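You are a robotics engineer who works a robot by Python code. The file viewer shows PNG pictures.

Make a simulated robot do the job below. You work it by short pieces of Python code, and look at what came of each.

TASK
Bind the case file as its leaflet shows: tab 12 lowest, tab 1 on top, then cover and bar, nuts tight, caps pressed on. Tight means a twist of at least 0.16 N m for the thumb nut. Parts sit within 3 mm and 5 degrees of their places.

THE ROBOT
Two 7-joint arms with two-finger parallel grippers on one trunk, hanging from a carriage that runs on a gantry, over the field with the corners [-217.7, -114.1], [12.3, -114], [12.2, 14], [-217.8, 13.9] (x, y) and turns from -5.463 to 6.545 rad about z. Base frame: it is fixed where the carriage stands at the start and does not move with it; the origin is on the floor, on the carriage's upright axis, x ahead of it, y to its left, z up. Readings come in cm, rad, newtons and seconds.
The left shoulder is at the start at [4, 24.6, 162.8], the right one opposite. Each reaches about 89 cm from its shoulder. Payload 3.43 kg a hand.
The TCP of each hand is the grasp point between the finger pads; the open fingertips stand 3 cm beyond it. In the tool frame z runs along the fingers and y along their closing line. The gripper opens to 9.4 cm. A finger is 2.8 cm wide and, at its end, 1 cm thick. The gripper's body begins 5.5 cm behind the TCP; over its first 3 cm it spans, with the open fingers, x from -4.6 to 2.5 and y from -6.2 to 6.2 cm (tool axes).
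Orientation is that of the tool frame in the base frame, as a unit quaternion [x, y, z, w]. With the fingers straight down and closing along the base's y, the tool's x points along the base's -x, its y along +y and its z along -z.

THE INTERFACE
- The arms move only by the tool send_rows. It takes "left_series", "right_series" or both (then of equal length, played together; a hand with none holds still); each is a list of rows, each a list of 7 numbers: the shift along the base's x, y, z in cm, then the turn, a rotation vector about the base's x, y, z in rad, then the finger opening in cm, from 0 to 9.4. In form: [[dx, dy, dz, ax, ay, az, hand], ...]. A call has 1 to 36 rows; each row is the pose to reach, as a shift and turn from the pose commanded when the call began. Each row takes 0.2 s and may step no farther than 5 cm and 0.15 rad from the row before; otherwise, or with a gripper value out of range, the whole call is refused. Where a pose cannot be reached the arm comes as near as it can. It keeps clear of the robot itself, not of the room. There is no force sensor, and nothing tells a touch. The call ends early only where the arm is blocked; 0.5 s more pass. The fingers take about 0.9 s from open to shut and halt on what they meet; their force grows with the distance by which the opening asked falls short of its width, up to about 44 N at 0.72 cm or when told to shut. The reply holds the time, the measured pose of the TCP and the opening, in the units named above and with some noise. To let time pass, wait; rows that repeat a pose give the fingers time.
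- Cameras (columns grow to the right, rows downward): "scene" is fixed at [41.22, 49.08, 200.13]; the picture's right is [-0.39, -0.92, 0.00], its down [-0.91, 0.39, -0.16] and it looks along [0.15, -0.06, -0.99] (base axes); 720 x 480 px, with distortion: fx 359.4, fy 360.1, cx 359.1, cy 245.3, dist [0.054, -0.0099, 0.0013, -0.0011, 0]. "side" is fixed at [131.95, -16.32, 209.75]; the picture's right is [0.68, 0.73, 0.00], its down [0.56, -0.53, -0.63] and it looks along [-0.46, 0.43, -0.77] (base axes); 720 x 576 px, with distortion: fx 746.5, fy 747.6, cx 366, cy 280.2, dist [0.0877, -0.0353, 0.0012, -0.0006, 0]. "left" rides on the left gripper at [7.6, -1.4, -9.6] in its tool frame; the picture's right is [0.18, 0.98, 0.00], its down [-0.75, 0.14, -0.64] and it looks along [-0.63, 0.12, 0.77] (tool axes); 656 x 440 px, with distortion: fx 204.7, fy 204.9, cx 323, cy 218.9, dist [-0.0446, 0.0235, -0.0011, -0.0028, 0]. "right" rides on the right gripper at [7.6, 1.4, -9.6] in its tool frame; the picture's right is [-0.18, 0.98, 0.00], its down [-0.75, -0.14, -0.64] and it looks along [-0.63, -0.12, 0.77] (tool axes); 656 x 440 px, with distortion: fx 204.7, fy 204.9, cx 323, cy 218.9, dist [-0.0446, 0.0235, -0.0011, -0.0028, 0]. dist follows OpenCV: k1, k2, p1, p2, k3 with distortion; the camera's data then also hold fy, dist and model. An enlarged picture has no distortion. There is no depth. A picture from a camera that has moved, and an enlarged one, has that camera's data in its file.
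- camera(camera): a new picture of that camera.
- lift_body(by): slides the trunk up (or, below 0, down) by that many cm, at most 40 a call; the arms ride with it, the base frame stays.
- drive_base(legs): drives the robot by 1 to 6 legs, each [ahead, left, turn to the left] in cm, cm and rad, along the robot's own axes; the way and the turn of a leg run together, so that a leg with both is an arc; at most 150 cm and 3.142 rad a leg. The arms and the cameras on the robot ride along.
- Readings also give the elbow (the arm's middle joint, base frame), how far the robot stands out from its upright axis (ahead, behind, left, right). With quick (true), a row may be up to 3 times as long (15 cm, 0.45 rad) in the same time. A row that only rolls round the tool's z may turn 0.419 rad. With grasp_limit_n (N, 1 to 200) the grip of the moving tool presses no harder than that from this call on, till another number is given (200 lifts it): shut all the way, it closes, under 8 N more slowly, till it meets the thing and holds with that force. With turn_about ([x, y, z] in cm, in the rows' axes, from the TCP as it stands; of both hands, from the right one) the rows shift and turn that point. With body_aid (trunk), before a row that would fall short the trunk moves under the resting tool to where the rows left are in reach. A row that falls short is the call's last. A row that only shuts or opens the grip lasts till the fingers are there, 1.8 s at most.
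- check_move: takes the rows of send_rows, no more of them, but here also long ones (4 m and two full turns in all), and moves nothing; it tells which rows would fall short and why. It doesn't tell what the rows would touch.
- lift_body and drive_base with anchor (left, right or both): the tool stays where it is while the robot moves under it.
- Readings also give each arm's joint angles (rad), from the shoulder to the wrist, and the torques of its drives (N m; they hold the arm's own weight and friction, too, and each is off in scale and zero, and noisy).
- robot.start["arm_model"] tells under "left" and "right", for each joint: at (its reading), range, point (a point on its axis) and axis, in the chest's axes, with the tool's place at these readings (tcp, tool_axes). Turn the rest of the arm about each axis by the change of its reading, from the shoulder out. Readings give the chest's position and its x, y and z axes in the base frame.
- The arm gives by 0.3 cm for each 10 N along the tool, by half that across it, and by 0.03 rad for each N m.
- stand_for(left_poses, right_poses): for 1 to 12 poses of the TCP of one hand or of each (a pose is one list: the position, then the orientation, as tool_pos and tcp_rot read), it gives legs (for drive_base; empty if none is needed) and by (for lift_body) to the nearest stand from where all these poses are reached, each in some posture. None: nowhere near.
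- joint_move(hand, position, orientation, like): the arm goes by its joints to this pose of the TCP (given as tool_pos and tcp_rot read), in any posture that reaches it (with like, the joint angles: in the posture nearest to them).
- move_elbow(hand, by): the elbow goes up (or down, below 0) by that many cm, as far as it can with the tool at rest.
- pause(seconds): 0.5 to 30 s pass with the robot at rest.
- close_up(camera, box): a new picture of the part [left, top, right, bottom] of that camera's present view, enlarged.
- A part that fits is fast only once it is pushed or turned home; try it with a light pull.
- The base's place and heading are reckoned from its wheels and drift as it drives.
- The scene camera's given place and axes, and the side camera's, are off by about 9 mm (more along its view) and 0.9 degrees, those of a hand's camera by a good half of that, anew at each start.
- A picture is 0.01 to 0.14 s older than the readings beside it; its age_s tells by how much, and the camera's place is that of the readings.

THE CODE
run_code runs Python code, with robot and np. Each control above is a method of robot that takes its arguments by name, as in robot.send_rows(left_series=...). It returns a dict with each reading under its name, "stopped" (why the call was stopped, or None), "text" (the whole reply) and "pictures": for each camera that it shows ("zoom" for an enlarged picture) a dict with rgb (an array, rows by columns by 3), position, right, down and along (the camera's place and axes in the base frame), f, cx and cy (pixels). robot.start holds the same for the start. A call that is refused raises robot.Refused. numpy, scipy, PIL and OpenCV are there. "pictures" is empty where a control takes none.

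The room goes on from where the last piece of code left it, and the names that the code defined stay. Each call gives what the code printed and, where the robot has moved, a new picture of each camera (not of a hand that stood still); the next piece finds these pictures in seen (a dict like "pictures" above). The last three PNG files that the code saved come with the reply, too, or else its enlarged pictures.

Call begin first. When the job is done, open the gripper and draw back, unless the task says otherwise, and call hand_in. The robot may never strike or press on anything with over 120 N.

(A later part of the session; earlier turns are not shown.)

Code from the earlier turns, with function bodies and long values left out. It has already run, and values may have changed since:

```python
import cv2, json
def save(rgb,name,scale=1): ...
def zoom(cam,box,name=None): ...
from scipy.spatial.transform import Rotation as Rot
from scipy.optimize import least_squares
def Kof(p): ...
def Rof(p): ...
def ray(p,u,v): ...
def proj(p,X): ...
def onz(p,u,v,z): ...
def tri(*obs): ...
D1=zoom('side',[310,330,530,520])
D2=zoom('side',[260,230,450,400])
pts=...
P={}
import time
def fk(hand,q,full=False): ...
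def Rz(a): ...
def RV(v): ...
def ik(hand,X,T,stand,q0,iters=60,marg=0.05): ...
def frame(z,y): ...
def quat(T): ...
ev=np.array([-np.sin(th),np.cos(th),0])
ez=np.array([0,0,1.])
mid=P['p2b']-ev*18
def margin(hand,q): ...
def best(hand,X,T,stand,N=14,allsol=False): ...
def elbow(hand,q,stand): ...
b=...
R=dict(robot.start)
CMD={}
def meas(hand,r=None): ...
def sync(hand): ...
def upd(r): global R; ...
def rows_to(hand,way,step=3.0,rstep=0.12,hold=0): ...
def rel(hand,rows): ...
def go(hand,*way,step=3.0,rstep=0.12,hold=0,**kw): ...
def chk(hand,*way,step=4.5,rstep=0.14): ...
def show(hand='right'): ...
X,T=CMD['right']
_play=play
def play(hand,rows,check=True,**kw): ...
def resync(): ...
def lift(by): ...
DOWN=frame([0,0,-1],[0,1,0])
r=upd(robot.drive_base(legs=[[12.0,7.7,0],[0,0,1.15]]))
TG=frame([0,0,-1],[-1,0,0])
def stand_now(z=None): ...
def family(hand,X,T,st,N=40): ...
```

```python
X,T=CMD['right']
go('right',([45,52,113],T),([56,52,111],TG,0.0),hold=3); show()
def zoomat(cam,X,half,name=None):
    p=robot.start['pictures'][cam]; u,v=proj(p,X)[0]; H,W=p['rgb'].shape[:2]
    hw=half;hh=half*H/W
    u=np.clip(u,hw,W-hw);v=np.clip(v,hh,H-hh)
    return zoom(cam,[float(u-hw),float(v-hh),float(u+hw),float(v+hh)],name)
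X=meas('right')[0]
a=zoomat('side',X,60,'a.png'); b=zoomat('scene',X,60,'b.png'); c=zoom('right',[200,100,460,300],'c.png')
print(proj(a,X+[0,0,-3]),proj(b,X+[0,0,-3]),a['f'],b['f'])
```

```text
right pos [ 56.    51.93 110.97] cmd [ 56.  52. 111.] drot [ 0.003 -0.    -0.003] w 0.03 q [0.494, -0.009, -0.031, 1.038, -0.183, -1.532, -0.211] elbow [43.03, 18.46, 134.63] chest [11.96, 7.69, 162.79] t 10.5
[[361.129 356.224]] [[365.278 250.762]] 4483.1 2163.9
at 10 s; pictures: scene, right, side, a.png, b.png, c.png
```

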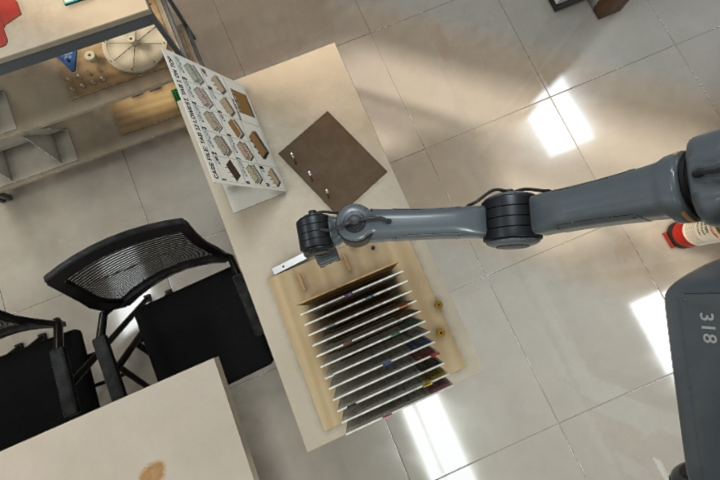

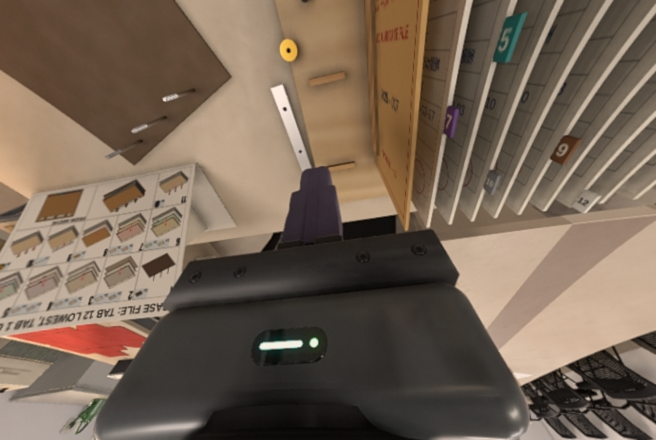

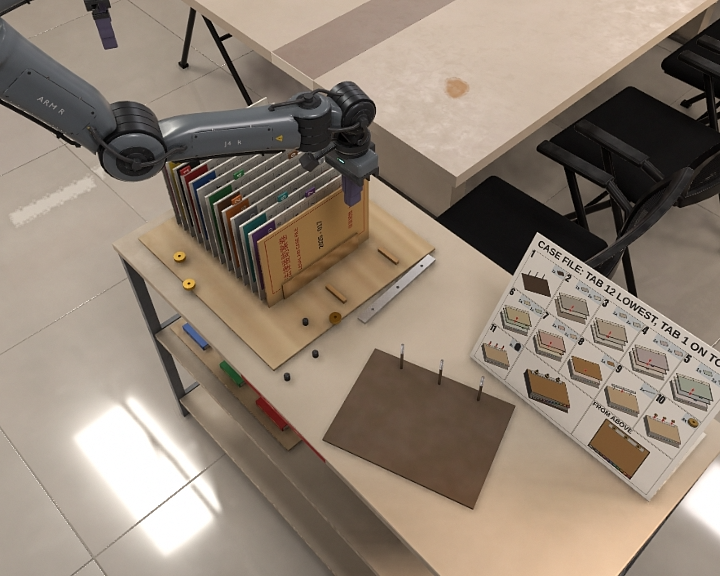

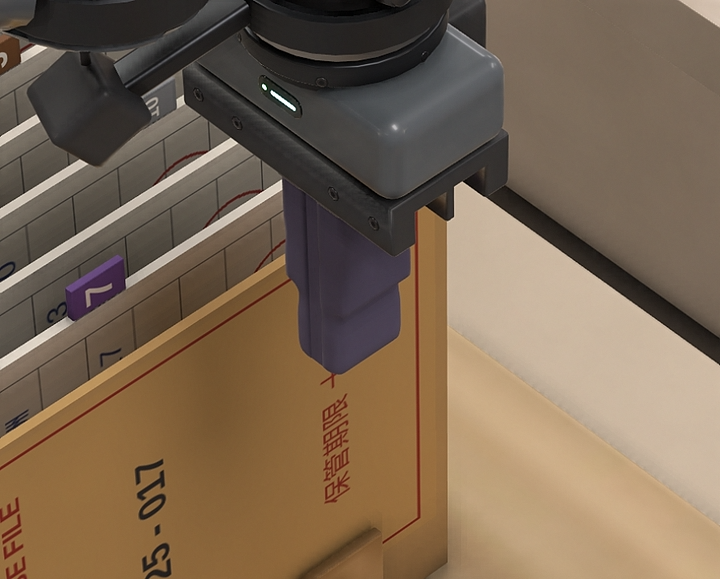

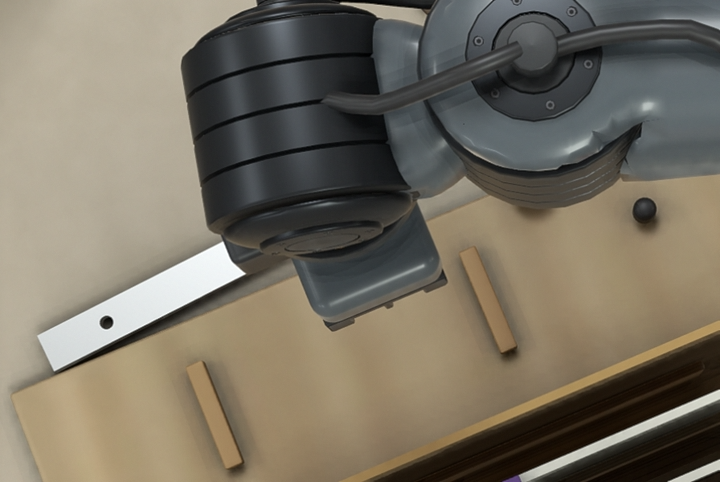

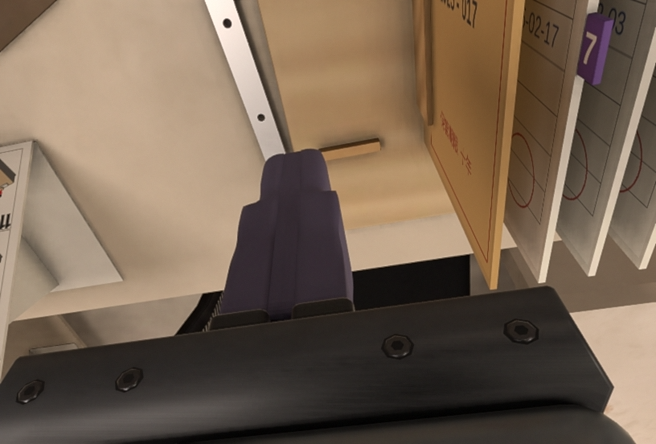

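```python
from scipy import ndimage as ndi
def gray(p): return cv2.cvtColor(np.asarray(p['rgb']).astype(np.uint8),cv2.COLOR_RGB2GRAY).astype(float)
def handcam(hand='right'):
    return robot.camera(camera=hand)['pictures'][hand]
def zoomp(cam,p,X,mag=6.0):
    u,v=proj(p,X)[0];H,W=p['rgb'].shape[:2];hw=W/mag/2;hh=H/mag/2
    u=np.clip(u,hw,W-hw);v=np.clip(v,hh,H-hh)
    return zoom(cam,[float(u-hw),float(v-hh),float(u+hw),float(v+hh)])
def darkblob(p,X,r,search):
    u,v=proj(p,X)[0];d=(np.array(X)-p['position'])@p['along'];s=p['f']/d;rp=r*s
    g=gray(p);H,W=g.shape
    if not(5<u<W-5 and 5<v<H-5):return None
    resp=ndi.gaussian_filter(g,rp*1.6)-ndi.gaussian_filter(g,rp*0.6)
    yy,xx=np.mgrid[:H,:W]; resp[(xx-u)**2+(yy-v)**2>(search*s)**2]=-1e9
    v0,u0=np.unravel_index(resp.argmax(),g.shape)
    rr=np.hypot(xx-u0,yy-v0); gs=ndi.gaussian_filter(g,0.7)
    bg=np.median(gs[(rr>1.5*rp)&(rr<2.0*rp)]);fg=np.percentile(gs[rr<0.7*rp],30)
    m=(gs<fg+0.6*(bg-fg))&(rr<2*rp);lab,n=ndi.label(m)
    if lab[v0,u0]==0:return None
    m=ndi.binary_fill_holes(lab==lab[v0,u0]);cy,cx=ndi.center_of_mass(m)
    return cx,cy,np.sqrt(m.sum()/np.pi)/s,bg-fg
def crop(p,u,v,h=40,out=120,marks=(),txt=''):
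    M=np.array([[out/(2*h),0,out/2-u*out/(2*h)],[0,out/(2*h),out/2-v*out/(2*h)]])
    im=cv2.warpAffine(np.asarray(p['rgb']).astype(np.uint8),M,(out,out),flags=cv2.INTER_CUBIC)
    for i,mk in enumerate(marks):
        a,b=M@[mk[0],mk[1],1]; col=mk[2] if len(mk)>2 else (255,0,0)
        cv2.circle(im,(int(round(a*16)),int(round(b*16))),16,col,-1,cv2.LINE_AA,4)
    if txt: cv2.putText(im,txt,(2,11),cv2.FONT_HERSHEY_SIMPLEX,0.38,(0,255,255),1,cv2.LINE_AA)
    return im
def montage(ims,name,n=6):
    while len(ims)%n: ims=ims+[np.zeros_like(ims[0])]
    save(np.vstack([np.hstack(ims[i:i+n]) for i in range(0,len(ims),n)]),name)
FE={'h1':.35,'h2':.35,'h3':.35,'nut':.3,'nut2':.3,'nut3':.3}
OBS=[];TH=[]
def collect(cam,names=FE,search=1.1):
    p=robot.camera(camera=cam)['pictures'][cam];H,W=p['rgb'].shape[:2]
    for k in names:
        u,v=proj(p,P[k])[0]
        if (P[k]-p['position'])@p['along']<5 or not(15<u<W-15 and 15<v<H-15):continue
        if cam=='right' and v>225 and 90<u<540: continue
        z=zoomp(cam,p,P[k]);b=darkblob(z,P[k],FE[k],search)
        if b is None: continue
        OBS.append((cam,k,{a:z[a] for a in z if a!='rgb'},b[0],b[1]))
        TH.append(crop(z,b[0],b[1],30,100,[b[:2]],'%d %s %s'%(len(OBS)-1,cam[:2],k)))
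t0=time.time()
collect('right')
go('right',([60,46,106],Rz(-0.6)@TG));collect('right')
montage(TH,'a.png',7);print(time.time()-t0)
```

```text
13.396348476409912
at 12 s; pictures: scene, right, side, a.png
```

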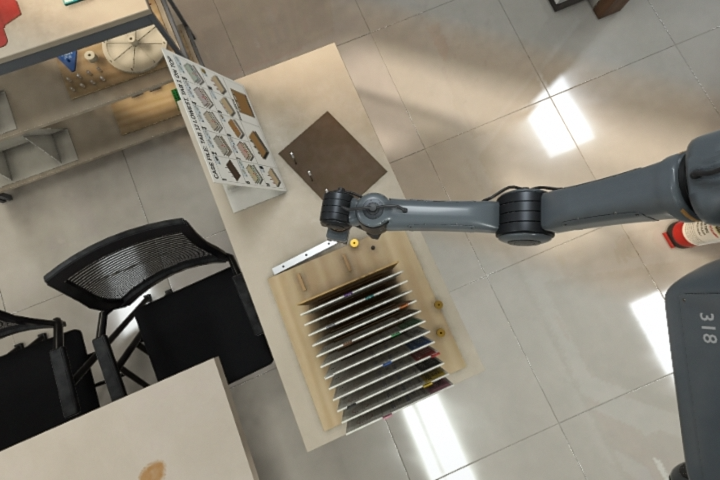

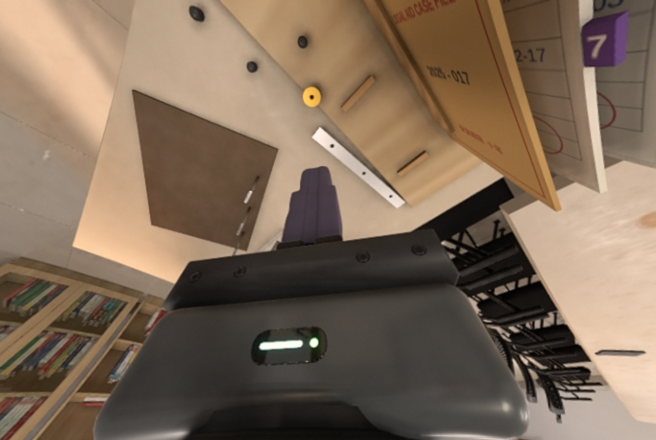

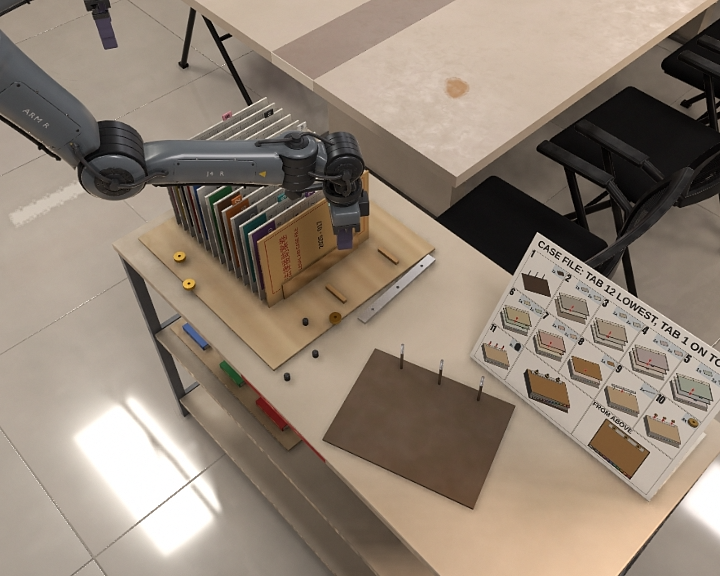

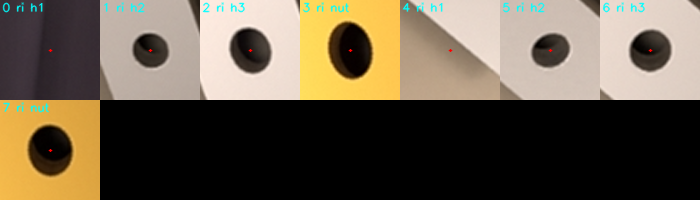

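```python
BAD={0,4}
r=upd(robot.lift_body(by=-18,anchor='right'));resync();show()
FE.update({'cap1':.7,'cap2':.7,'cap3':.7})
for X,a in [([64,54,98],-0.3),([66,46,97],0.7),([66,44,100],1.7),([62,38,98],-1.2),([60,24,100],0.9),([36,18,100],1.2)]:
    try:
        go('right',(X,Rz(a)@TG));collect('right',FE,1.5)
    except RuntimeError as e: print(X,a,e)
montage(TH[8:],'a.png',8);show()
```

```text
right pos [ 60.03  46.09 106.07] cmd [ 60.03  46.09 106.07] drot [0. 0. 0.] w 0.03 q [0.36, 0.028, 0.035, 1.368, 0.087, -1.73, 0.042] elbow [43.15, 14.2, 122.49] chest [12.0, 7.54, 152.95] t 14.2
right pos [ 36.03  17.95 100.05] cmd [ 36.  18. 100.] drot [-0.006  0.001 -0.003] w 0.03 q [-0.635, 0.208, -0.236, 2.173, -0.358, -1.51, -0.956] elbow [34.55, -17.41, 124.33] chest [12.02, 7.6, 152.91] t 32.6
at 33 s; pictures: scene, right, left, side, a.png
```

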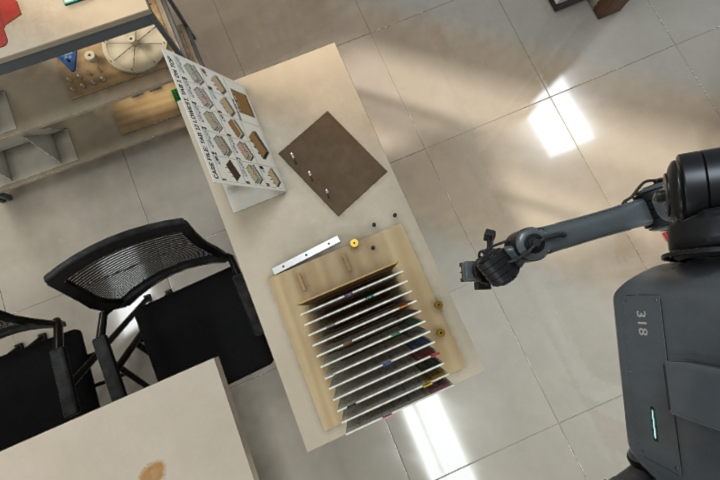

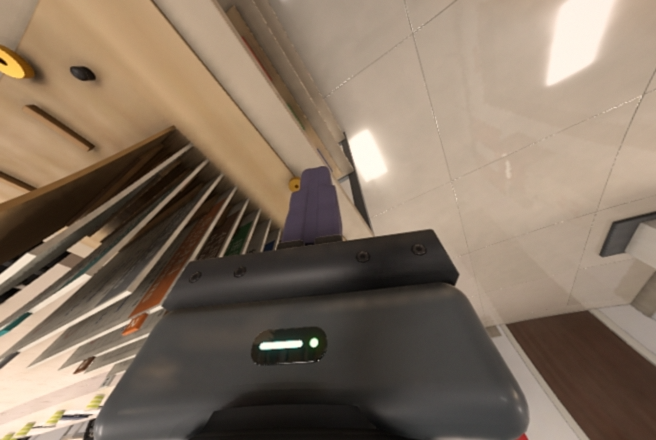

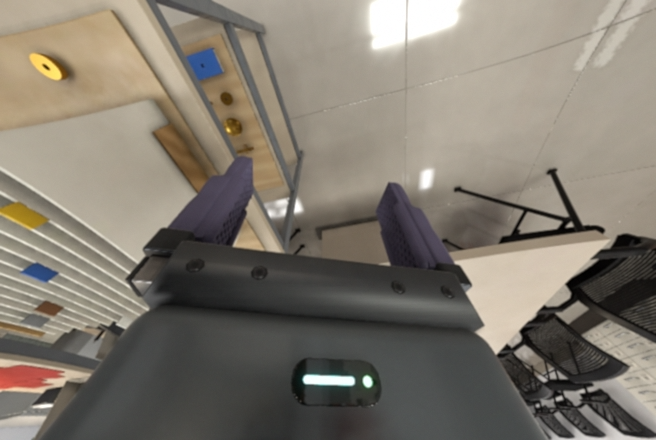

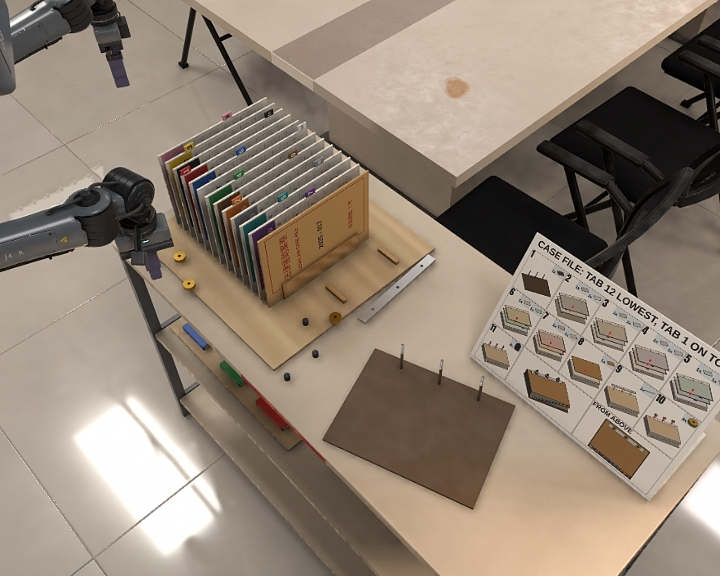

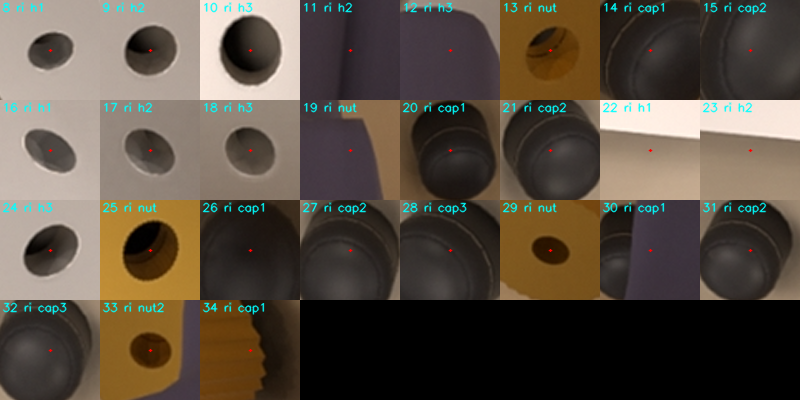

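```python
BAD|={11,12,14,15,19,20,21,22,23,26,27,28,30,31,32,34}
p=seen['right'];print({k:v for k,v in p.items() if k!='rgb'});print(proj(p,[P['cap1'],P['nut'],P['nut2']]), OBS[34])
for k in ('cap1','cap2','cap3'):FE.pop(k)
n0=len(TH)
go('right',([30,16,100],Rz(0.2)@TG));collect('right',['nut2','nut3'],1.5)
go('right',([26,20,96],Rz(-0.8)@TG));collect('right',['nut2','nut3'],1.5)
go('right',([36,14,100],Rz(0.5)@TG));collect('right',['nut2','nut3'],1.5)
collect('side',FE,0.5);collect('scene',FE,0.5)
montage(TH[n0:],'a.png',8)
```

```text
{'position': array([ 42.56,  13.84, 109.73]), 'right': array([-0.531, -0.847,  0.006]), 'down': array([-0.649,  0.411,  0.64 ]), 'along': array([-0.544,  0.336, -0.769]), 'f': 204.7, 'cx': 323.0, 'cy': 218.9, 'fy': 204.9, 'dist': array([-0.045,  0.024, -0.001, -0.003,  0.   ]), 'model': 'radial', 'age_s': 0.036}
[[ 41.923  60.172]
 [-64.677  36.954]
 [295.548 188.948]] ('right', 'cap1', {'position': array([ 42.56,  13.84, 109.73]), 'right': array([-0.531, -0.847,  0.006]), 'down': array([-0.649,  0.411,  0.64 ]), 'along': array([-0.544,  0.336, -0.769]), 'f': 1177.4, 'cx': 1814.4, 'cy': 1109.1, 'age_s': 0.036}, np.float64(206.28230469982125), np.float64(293.6490379560509))
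at 40 s; pictures: scene, right, side, a.png
```

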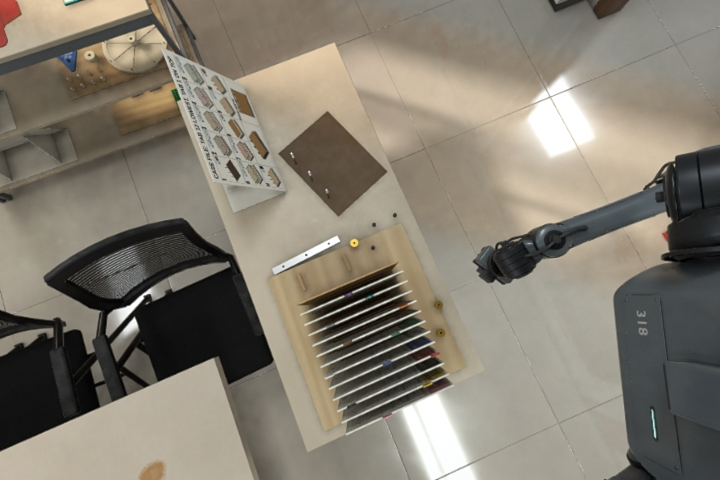

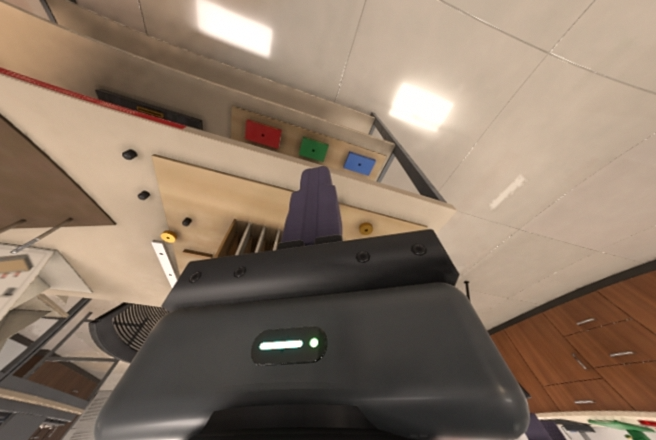

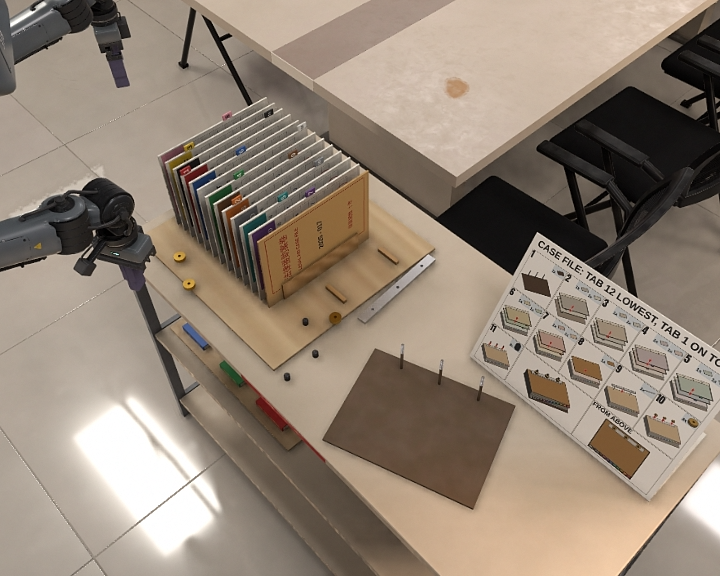

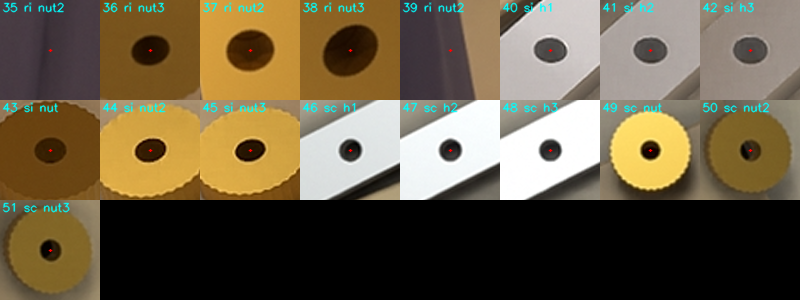

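```python
BAD|={35,39}
COR={c:np.zeros(6) for c in ('scene','side','right')}
def fix(p,cam,cor=None):
    c=(COR if cor is None else cor)[cam];Rm=Rof(p);U,_,Vt=np.linalg.svd(Rm);Rm=U@Vt
    q=dict(p);q['position']=np.array(p['position'])+Rm@c[:3];R2=Rm@cv2.Rodrigues(np.array(c[3:],float))[0]
    q['right'],q['down'],q['along']=R2.T;return q
def pj(p,X):
    c=(np.asarray(X)-p['position'])@Rof(p);return c[...,:2]/c[...,2:]*p['f']+[p['cx'],p['cy']],c[...,2]
MAN=[]
for k,v in pts.items():
    if k in FE or k.startswith('cap'):continue
    MAN+=[('scene',k,v[0][0],v[0][1],v[0][2]),('side',k,v[1][0],v[1][1],v[1][2])]
def bundle():
    obs=[o for i,o in enumerate(OBS) if i not in BAD];allo=obs+MAN
    names=sorted({o[1] for o in allo});cams=['scene','side','right']
    def unpack(x):return {c:x[6*i:6*i+6] for i,c in enumerate(cams)},{k:x[18+3*i:21+3*i] for i,k in enumerate(names)}
    def res(x,raw=False):
        cor,PP=unpack(x);out=[]
        for i,(cam,k,p,u,v) in enumerate(allo):
            uv,d=pj(fix(p,cam,cor),PP[k]);e=(uv-[u,v])*d/p['f']
            out.append(e if raw else e/(0.07 if i>=len(obs) else 0.04 if cam=='right' else 0.02))
        if raw:return out
        for c in cams: out.append(cor[c]/([.4]*3+[.008]*3 if c=='right' else [2.5]*3+[.025]*3))
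        return np.concatenate(out)
    x0=np.r_[np.concatenate([COR[c] for c in cams]),np.concatenate([P[k] for k in names])]
    s=least_squares(res,x0,loss='soft_l1',x_scale='jac');cor,PP=unpack(s.x)
    for o,e in zip(allo,res(s.x,True)):
        if np.linalg.norm(e)>0.04:print(o[0],o[1],e)
    cov=np.linalg.inv(s.jac.T@s.jac);sd_=np.sqrt(np.diag(cov))
    for i,c in enumerate(cams):print(c,cor[c],sd_[6*i:6*i+6])
    for i,k in enumerate(names):print(k,PP[k],PP[k]-P[k],sd_[18+3*i:21+3*i])
    return cor,PP
cor,PP=bundle()
```

```text
right h3 [ 0.041 -0.001]
right nut [0.056 0.003]
right h1 [-0.127 -0.004]
right h2 [-0.094  0.009]
right h3 [-0.092 -0.004]
right nut [ 0.185 -0.039]
right h3 [0.004 0.067]
right nut [-0.155 -0.07 ]
side bC [-0.039  0.009]
scene tray1 [-0.124 -0.014]
side tray1 [-0.135  0.004]
scene tray2 [-0.055 -0.01 ]
side tray2 [-0.056  0.013]
scene covL [-0.069 -0.012]
side covL [-0.07   0.011]
scene [-0.428  1.66   2.035  0.004  0.003 -0.006] [0.389 0.735 0.47  0.006 0.003 0.001]
side [ 1.107  0.395  0.179 -0.004 -0.005  0.006] [0.423 0.865 0.393 0.005 0.003 0.001]
right [ 0.31  -0.096 -0.262 -0.001 -0.002  0.004] [0.1   0.294 0.359 0.002 0.003 0.001]
bA [70.037 44.618 79.363] [-0.477  0.546 -2.997] [0.061 0.061 0.485]
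bB [98.575 55.339 79.275] [-0.066  0.822 -3.478] [0.077 0.086 0.509]
bC [106.647  33.756  79.458] [ 0.09   0.536 -3.403] [0.094 0.088 0.551]
bD [78.148 23.068 79.337] [-0.356  0.317 -2.962] [0.08  0.063 0.508]
covL [ 46.562  64.836 100.646] [-0.713  0.763 -2.542] [0.128 0.134 0.496]
covR [ 46.651  35.325 100.983] [-0.683  0.536 -2.288] [0.124 0.101 0.489]
h1 [61.186 67.717 79.554] [-0.608  0.747 -3.06 ] [0.039 0.04  0.469]
h2 [61.847 59.419 79.583] [-0.551  0.695 -2.936] [0.031 0.03  0.467]
h3 [62.521 51.11  79.653] [-0.58   0.593 -3.004] [0.026 0.023 0.465]
lastL [ 12.149  64.862 100.367] [-0.575  0.413 -1.837] [0.122 0.104 0.524]
lastR [ 12.449  35.136 100.848] [-0.558  0.385 -1.661] [0.14  0.107 0.5  ]
nut [59.196 43.248 81.048] [-0.583  0.462 -2.743] [0.025 0.023 0.465]
nut2 [30.288 26.006 81.157] [-0.695  0.253 -2.166] [0.033 0.039 0.464]
nut3 [22.153 29.087 81.129] [-0.749  0.234 -2.019] [0.034 0.049 0.467]
p1b [77.198 45.217 79.125] [-0.39   0.583 -3.11 ] [0.064 0.064 0.49 ]
p1t [77.216 45.224 87.99 ] [-0.403  0.654 -2.996] [0.073 0.074 0.488]
p2b [85.029 48.129 79.232] [-0.282  0.656 -3.24 ] [0.068 0.072 0.496]
p2t [85.013 48.11  87.967] [-0.293  0.725 -3.125] [0.077 0.082 0.493]
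p3b [92.82  51.035 79.211] [-0.162  0.732 -3.369] [0.072 0.077 0.504]
p3t [92.825 51.023 87.992] [-0.17   0.801 -3.248] [0.081 0.085 0.499]
tray1 [59.64  26.016 79.69 ] [-0.57   0.316 -2.706] [0.094 0.133 0.491]
tray2 [59.552 73.963 79.108] [-0.618  0.827 -3.138] [0.074 0.097 0.493]
at 40 s; pictures: none, as the robot has not moved
```

```python
COR.update(cor);P.update(PP)
L=[]
for i in range(8):
    p=handcam(); L.append(np.r_[p['position'],Rot.from_matrix(Rof(p)).as_rotvec()])
print(np.std(L,axis=0)*1000)
r=robot.camera(camera='right');print(r.keys())
L=[]
for i in range(6):
    r=upd(robot.pause(seconds=0.5));X,T=meas('right');L.append(np.r_[X,Rot.from_matrix(T@CMD['right'][1].T).as_rotvec(),R['chest position']])
print(np.array(L))
X,T=meas('right');p=handcam();print(T.T@(p['position']-X),T.T@Rof(p))
for i,(cam,k,p,u,v) in enumerate(OBS):
    if i in BAD or cam!='right':continue
    uv,d=pj(fix(p,cam),P[k]);print(i,k,p['position'],np.array([u-p['cx'],v-p['cy']])/p['f'],(uv-[u,v])*d/p['f'],round(d,1))
```

```text
[0. 0. 0. 0. 0. 0.]
dict_keys(['stopped', 'text', 'taken', 'pictures'])
[[ 36.01   14.07   99.92   -0.004  -0.002  -0.006  12.03    7.61  152.91 ]
 [ 36.01   14.07   99.92   -0.004  -0.002  -0.006  12.03    7.61  152.91 ]
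 [ 36.01   14.07   99.92   -0.004  -0.002  -0.006  12.03    7.61  152.91 ]
 [ 36.01   14.07   99.92   -0.004  -0.002  -0.006  12.03    7.61  152.91 ]
 [ 36.01   14.07   99.92   -0.004  -0.002  -0.006  12.03    7.61  152.91 ]
 [ 36.01   14.07   99.92   -0.004  -0.002  -0.006  12.03    7.61  152.91 ]]
[ 7.694  1.608 -9.716] [[-0.182 -0.753 -0.632]
 [ 0.983 -0.139 -0.117]
 [ 0.    -0.643  0.766]]
Traceback (most recent call last):
  File "code17", line 14, in <module>
    uv,d=pj(fix(p,cam),P[k]);print(i,k,p['position'],np.array([u-p['cx'],v-p['cy']])/p['f'],(uv-[u,v])*d/p['f'],round(d,1))
                                                                                                                ~~~~~^^^^^
TypeError: type numpy.ndarray doesn't define __round__ method
at 43 s; pictures: scene, side
```

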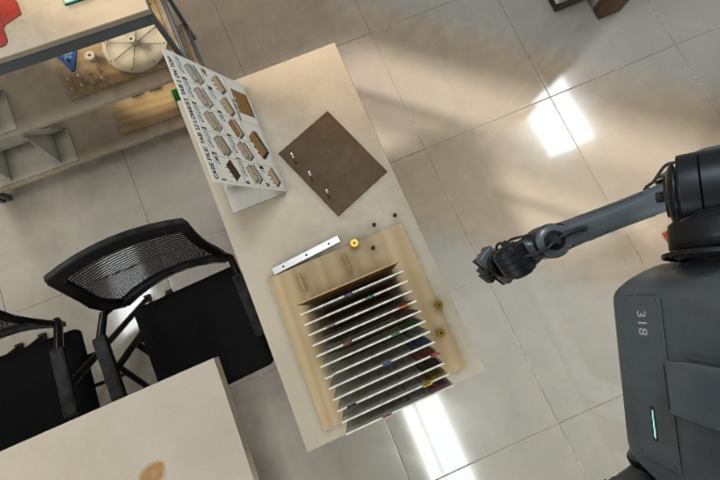

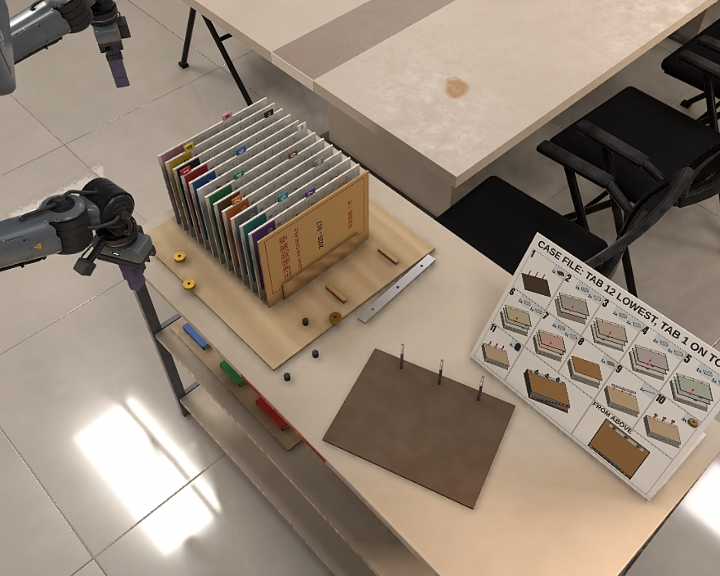

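```python
for i,(cam,k,p,u,v) in enumerate(OBS):
    if i in BAD or cam!='right':continue
    uv,d=pj(fix(p,cam),P[k]);print(i,k,p['position'],np.array([u-p['cx'],v-p['cy']])/p['f'],(uv-[u,v])*d/p['f'],d.round(1))
def camoff(r,hand='right'):
    X,T=meas(hand,r);p=r['pictures'][hand] if hand in r['pictures'] else handcam(hand)
    print(T.T@(p['position']-X),Rot.from_matrix(T.T@Rof(p)).as_rotvec())
camoff(robot.start)
for X,a in [([45,16,100],0.0),([58,26,97],0.5),([64,36,92],0.0)]:
    r=go('right',(X,Rz(a)@TG));print(list(r['pictures']));camoff(r);show()
    r=upd(robot.pause(seconds=0.5));camoff(r);show()
```

```text
1 h2 [ 54.54  44.24 120.63] [-0.111 -0.329] [-0.008  0.007] 42.2
2 h3 [ 54.54  44.24 120.63] [-0.188 -0.541] [0.003 0.014] 36.9
3 nut [ 54.54  44.24 120.63] [-0.169 -0.835] [0.024 0.015] 30.5
5 h2 [ 54.6   40.4  115.74] [ 0.201 -0.224] [ 0.019 -0.035] 39.9
6 h3 [ 54.6   40.4  115.74] [ 0.045 -0.358] [ 0.041 -0.001] 36.4
7 nut [ 54.6   40.4  115.74] [-0.054 -0.601] [0.056 0.003] 30.2
8 h1 [ 60.37  47.15 107.52] [ 0.257 -0.106] [-0.127 -0.004] 33.6
9 h2 [ 60.37  47.15 107.52] [ 0.142 -0.307] [-0.094  0.009] 29.1
10 h3 [ 60.37  47.15 107.52] [-0.015 -0.58 ] [-0.092 -0.004] 24.6
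13 nut [ 69.8   39.26 106.55] [ 0.27  -0.379] [ 0.185 -0.039] 25.4
16 h1 [ 73.78  43.62 109.59] [-0.739 -0.26 ] [-0.018  0.   ] 32.2
17 h2 [ 73.78  43.62 109.59] [-0.495 -0.295] [-0.006  0.039] 31.4
18 h3 [ 73.78  43.62 109.59] [-0.238 -0.332] [0.004 0.067] 30.7
24 h3 [ 54.38  36.41 107.55] [ 0.444 -0.34 ] [-0.011 -0.015] 28.5
25 nut [ 54.38  36.41 107.55] [ 0.225 -0.508] [ 0.023 -0.001] 24.4
29 nut [ 65.04  18.12 109.63] [-0.332 -0.019] [-0.155 -0.07 ] 36.8
33 nut2 [ 42.56  13.84 109.73] [-0.129 -0.158] [ 0.019 -0.006] 33.0
36 nut3 [ 30.01   8.07 109.59] [ 0.208 -0.057] [ 0.007 -0.025] 35.6
37 nut2 [ 19.43  15.58 105.61] [ 0.091 -0.15 ] [-0.009  0.027] 28.5
38 nut3 [ 19.43  15.58 105.61] [ 0.38  -0.326] [0.014 0.009] 25.2
[ 7.484  1.386 -9.613] [-0.504 -0.605  1.676]
[]
[ 7.511  1.351 -9.731] [-0.506 -0.607  1.678]
right pos [44.93 15.76 99.94] cmd [ 45.  16. 100.] drot [ 0.003 -0.     0.001] w 0.03 q [-0.66, -0.091, 0.122, 2.173, -0.089, -1.508, -0.492] elbow [25.98, -14.39, 124.42] chest [12.03, 7.6, 152.91] t 44.6
[ 7.511  1.361 -9.731] [-0.506 -0.607  1.677]
right pos [44.93 15.77 99.94] cmd [ 45.  16. 100.] drot [ 0.003 -0.     0.001] w 0.03 q [-0.66, -0.091, 0.122, 2.173, -0.089, -1.508, -0.492] elbow [26.27, -14.52, 124.41] chest [12.03, 7.61, 152.91] t 45.1
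[]
[ 7.62   1.468 -9.673] [-0.506 -0.605  1.678]
right pos [58.12 25.93 96.9 ] cmd [58. 26. 97.] drot [0.002 0.003 0.   ] w 0.03 q [-0.152, -0.065, 0.374, 1.737, -0.326, -1.573, -0.981] elbow [34.08, -0.35, 119.08] chest [12.02, 7.59, 152.91] t 46.8
[ 7.575  1.444 -9.622] [-0.506 -0.609  1.678]
right pos [58.1  25.94 96.91] cmd [58. 26. 97.] drot [ 0.003  0.001 -0.001] w 0.03 q [-0.155, -0.065, 0.372, 1.738, -0.326, -1.571, -0.977] elbow [34.22, -0.84, 119.14] chest [12.03, 7.61, 152.91] t 47.3
[]
[ 7.591  1.441 -9.582] [-0.504 -0.613  1.677]
right pos [64.12 35.84 91.93] cmd [64. 36. 92.] drot [-0.004  0.004  0.   ] w 0.03 q [0.194, 0.056, 0.246, 1.19, -0.038, -1.396, -0.641] elbow [42.3, 8.86, 120.19] chest [12.03, 7.59, 152.91] t 48.7
[ 7.582  1.424 -9.587] [-0.504 -0.611  1.677]
right pos [64.11 35.85 91.96] cmd [64. 36. 92.] drot [-0.001  0.001  0.001] w 0.03 q [0.192, 0.056, 0.246, 1.194, -0.04, -1.395, -0.641] elbow [42.3, 8.45, 120.31] chest [12.03, 7.61, 152.91] t 49.2
at 49 s; pictures: scene, right, side
```

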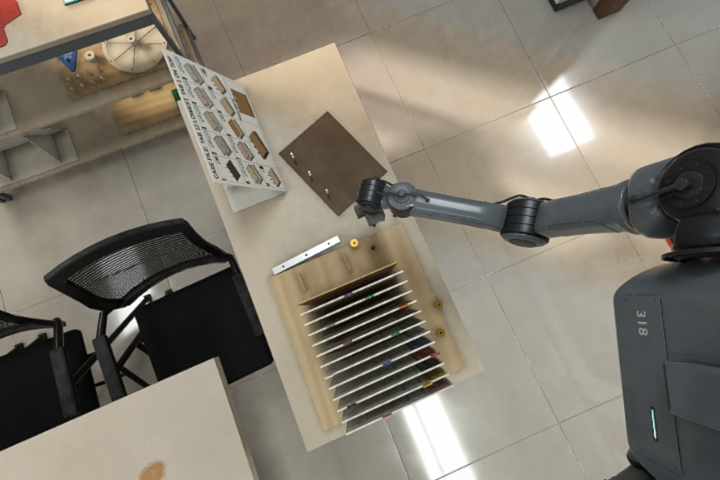

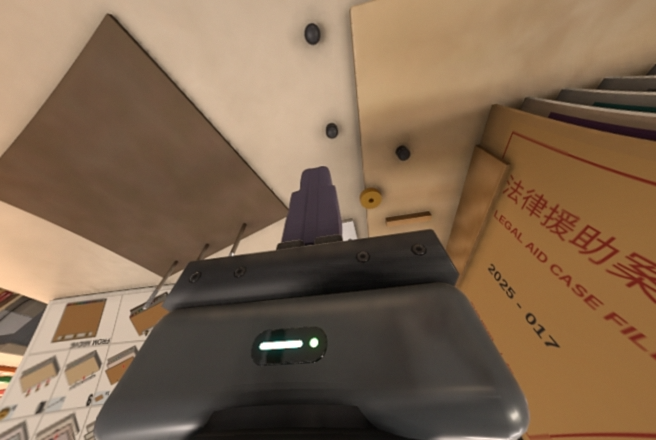

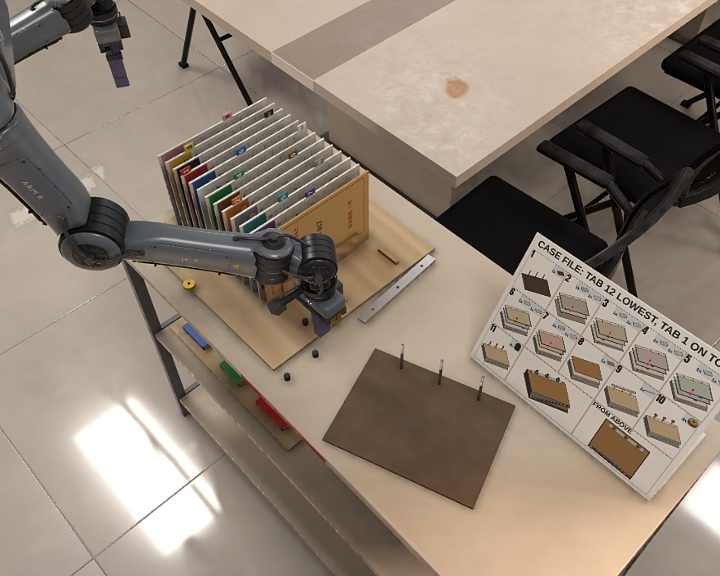

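```python
RAW={c:{k:v for k,v in robot.start['pictures'][c].items()} for c in ('scene','side')}
def Z(cam,X,mag=6.0,p=None):
    if p is None: p=RAW[cam] if cam in RAW else handcam(cam)
    return fix(zoomp(cam,fix(p,cam),X,mag),cam)
def overlay(p,lines=(),dots=(),col=(255,0,0),im=None):
    im=np.ascontiguousarray(np.asarray(p['rgb']).astype(np.uint8)).copy() if im is None else im
    for L in lines:
        uv=proj(p,np.array(L,float));cv2.polylines(im,[np.round(uv*16).astype(np.int32)],False,col,1,cv2.LINE_AA,4)
    for d in dots:
        uv=proj(p,d)[0];cv2.circle(im,tuple(int(a) for a in np.round(uv*16)),24,col,-1,cv2.LINE_AA,4)
    return im
def fingerlines(X,T,w=0):
    L=[]
    for s in (1,-1):
        c=[[1.4,s*w/2,3],[1.4,s*(w/2+1),3],[-1.4,s*(w/2+1),3],[-1.4,s*w/2,3],[1.4,s*w/2,3]]
        L.append([X+T@a for a in np.array(c)])
        for a in c[:2]:L.append([X+T@np.array(a),X+T@(np.array(a)-[0,0,3])])
    return L
X,T=meas('right')
a=Z('side',X);save(overlay(a,fingerlines(X,T)),'a.png')
b=Z('right',X+T@[1.4,0,2],4);save(overlay(b,fingerlines(X,T)),'b.png')
n0=len(TH);FE.update({'nut':.3});collect('right',['nut'],0.8)
```

```text
at 49 s; pictures: a.png, b.png
```

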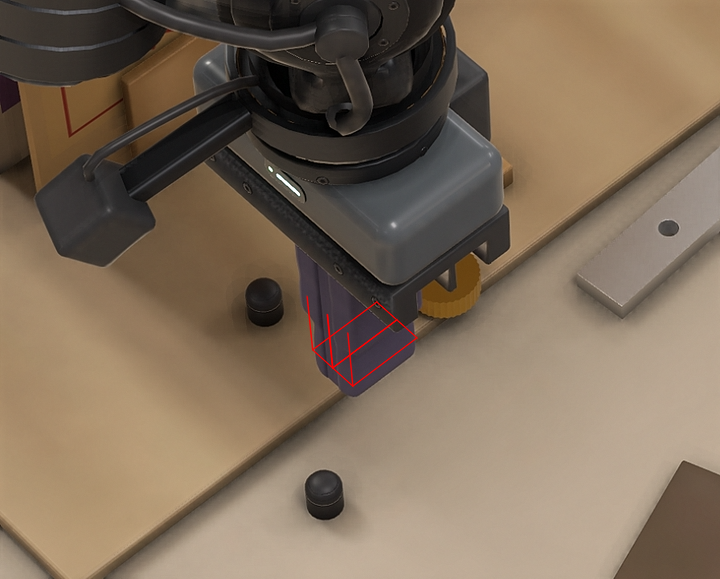

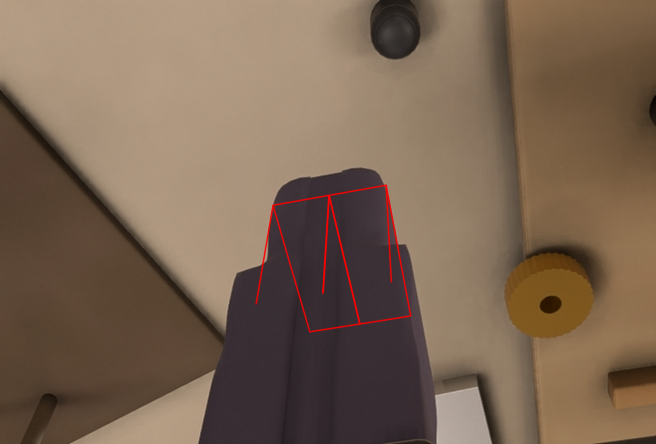

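```python
def unfix(p,cam):
    c=COR[cam];R2=Rof(p);Rm=R2@cv2.Rodrigues(np.array(c[3:],float))[0].T
    q={k:v for k,v in p.items() if k!='rgb'};q['position']=p['position']-Rm@c[:3];q['right'],q['down'],q['along']=Rm.T;return q
KNOWN=[('right',X+T@[1.4,0,3],unfix(b,'right'),326,171,0.06),('side',X+T@[1.4,0,3],unfix(a,'side'),334,381,0.1)]
for Xq,aa in [([62,52,89],0.0),([63,60,88],-0.2),([64,54,90],0.9),([64,44,88],0.2),([62,44,108],0.4)]:
    try:
        go('right',(Xq,Rz(aa)@TG));upd(robot.pause(seconds=0.8));collect('right',['h1','h2','h3','nut'],0.7)
    except RuntimeError as e: print(Xq,aa,e)
montage(TH[n0:],'a.png',8);show()
```

```text
right hand would fall short: row 5, 6 (row 5: the arm is stretched; short by 0.5 cm and 0.0 rad; the last pose is in reach with the trunk moved by -15.0 cm; with body_aid the robot looks for a place from which the rows are in reach)
[62, 52, 89] 0.0 check failed
right hand would fall short: row 5, 6, 7, 8, 9 (row 5: the arm is stretched; short by 0.9 cm and 0.0 rad; the last pose is in reach with the trunk moved by -20.0 cm; with body_aid the robot looks for a place from which the rows are in reach)
[63, 60, 88] -0.2 check failed
right hand would fall short: row 6, 7, 8 (row 6: the arm is stretched; short by 0.7 cm and 0.035 rad; the last pose is in reach with the trunk moved by -20.0 cm; with body_aid the robot looks for a place from which the rows are in reach)
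[64, 54, 90] 0.9 check failed
right pos [ 62.02  43.84 107.91] cmd [ 62.  44. 108.] drot [0.002 0.003 0.001] w 0.03 q [0.342, 0.017, 0.168, 1.449, -0.157, -1.792, -0.838] elbow [42.91, 13.43, 122.08] chest [12.03, 7.61, 152.9] t 53.6
at 54 s; pictures: scene, right, side, a.png
```

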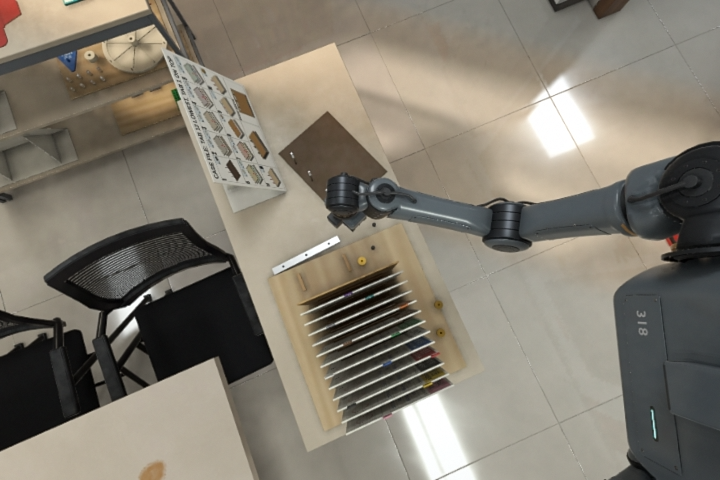

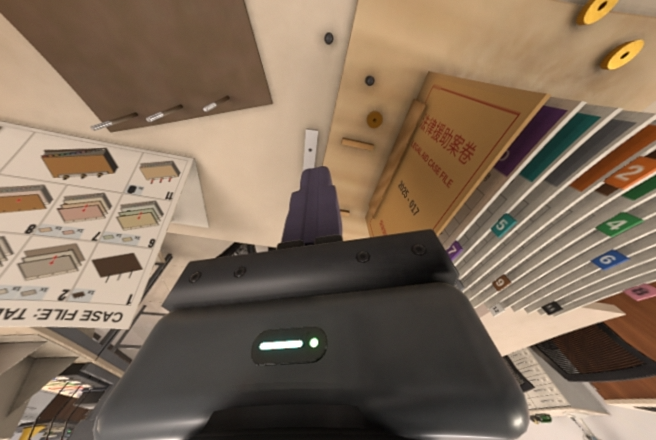

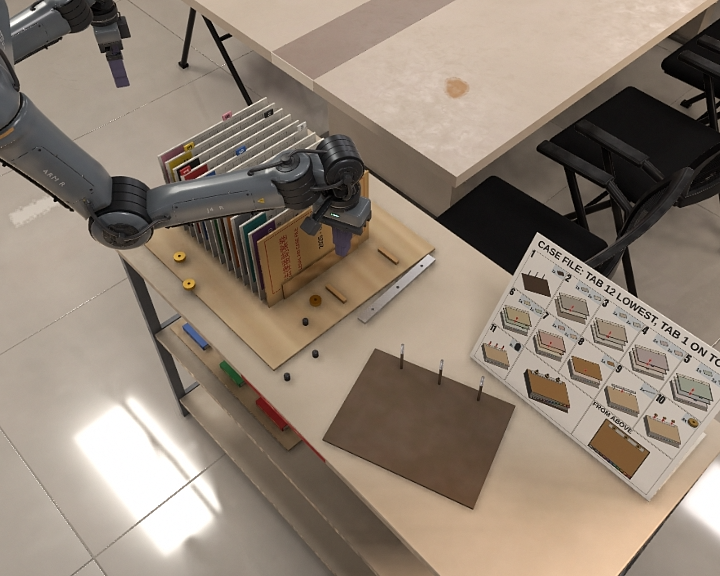

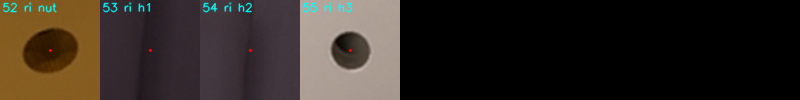

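```python
BAD|={53,54}
a=zoom('side',[260,230,450,400],'a.png')
d=np.abs(gray(a)-gray(D2));save(np.clip(d*4,0,255),'b.png')
b=zoom('side',[310,330,530,520]);d=np.abs(gray(b)-gray(D1));save(np.clip(d*4,0,255),'c.png')
print(R['text'])
```

```text
clock: 53.6
left_tool_pos: [-13.47, 43.29, 108.22]
left_tcp_rot: [-0.541, 0.841, 0.0, 0.0]
left_width: 9.41
left_joint angles: [-0.48, -0.161, 0.44, 2.306, 0.284, -1.815, -0.738]
left_joint torques: [0.38, 2.89, 0.6, 6.17, -0.09, 0.03, 0.02]
left_elbow: [-10.54, 7.81, 122.01]
right_tool_pos: [62.02, 43.84, 107.91]
right_tcp_rot: [0.834, -0.552, -0.002, 0.0]
right_width: 0.03
right_joint angles: [0.342, 0.017, 0.168, 1.449, -0.157, -1.792, -0.838]
right_joint torques: [20.97, 1.43, -0.17, 8.11, 0.04, -0.12, 0.01]
right_elbow: [42.91, 13.43, 122.08]
trunk travel left (down, up): [-68.3, 9.8]
robot x, y, heading: [11.67, 7.74, 1.142]
stands out: [59.0, 16.6, 44.2, 37.5]
chest position: [12.03, 7.61, 152.9]
chest axes: [[0.4152, 0.9097, 0.0], [-0.9097, 0.4152, 0.0], [0.0, 0.0, 1.0]]
at 54 s; pictures: a.png, b.png, c.png
```

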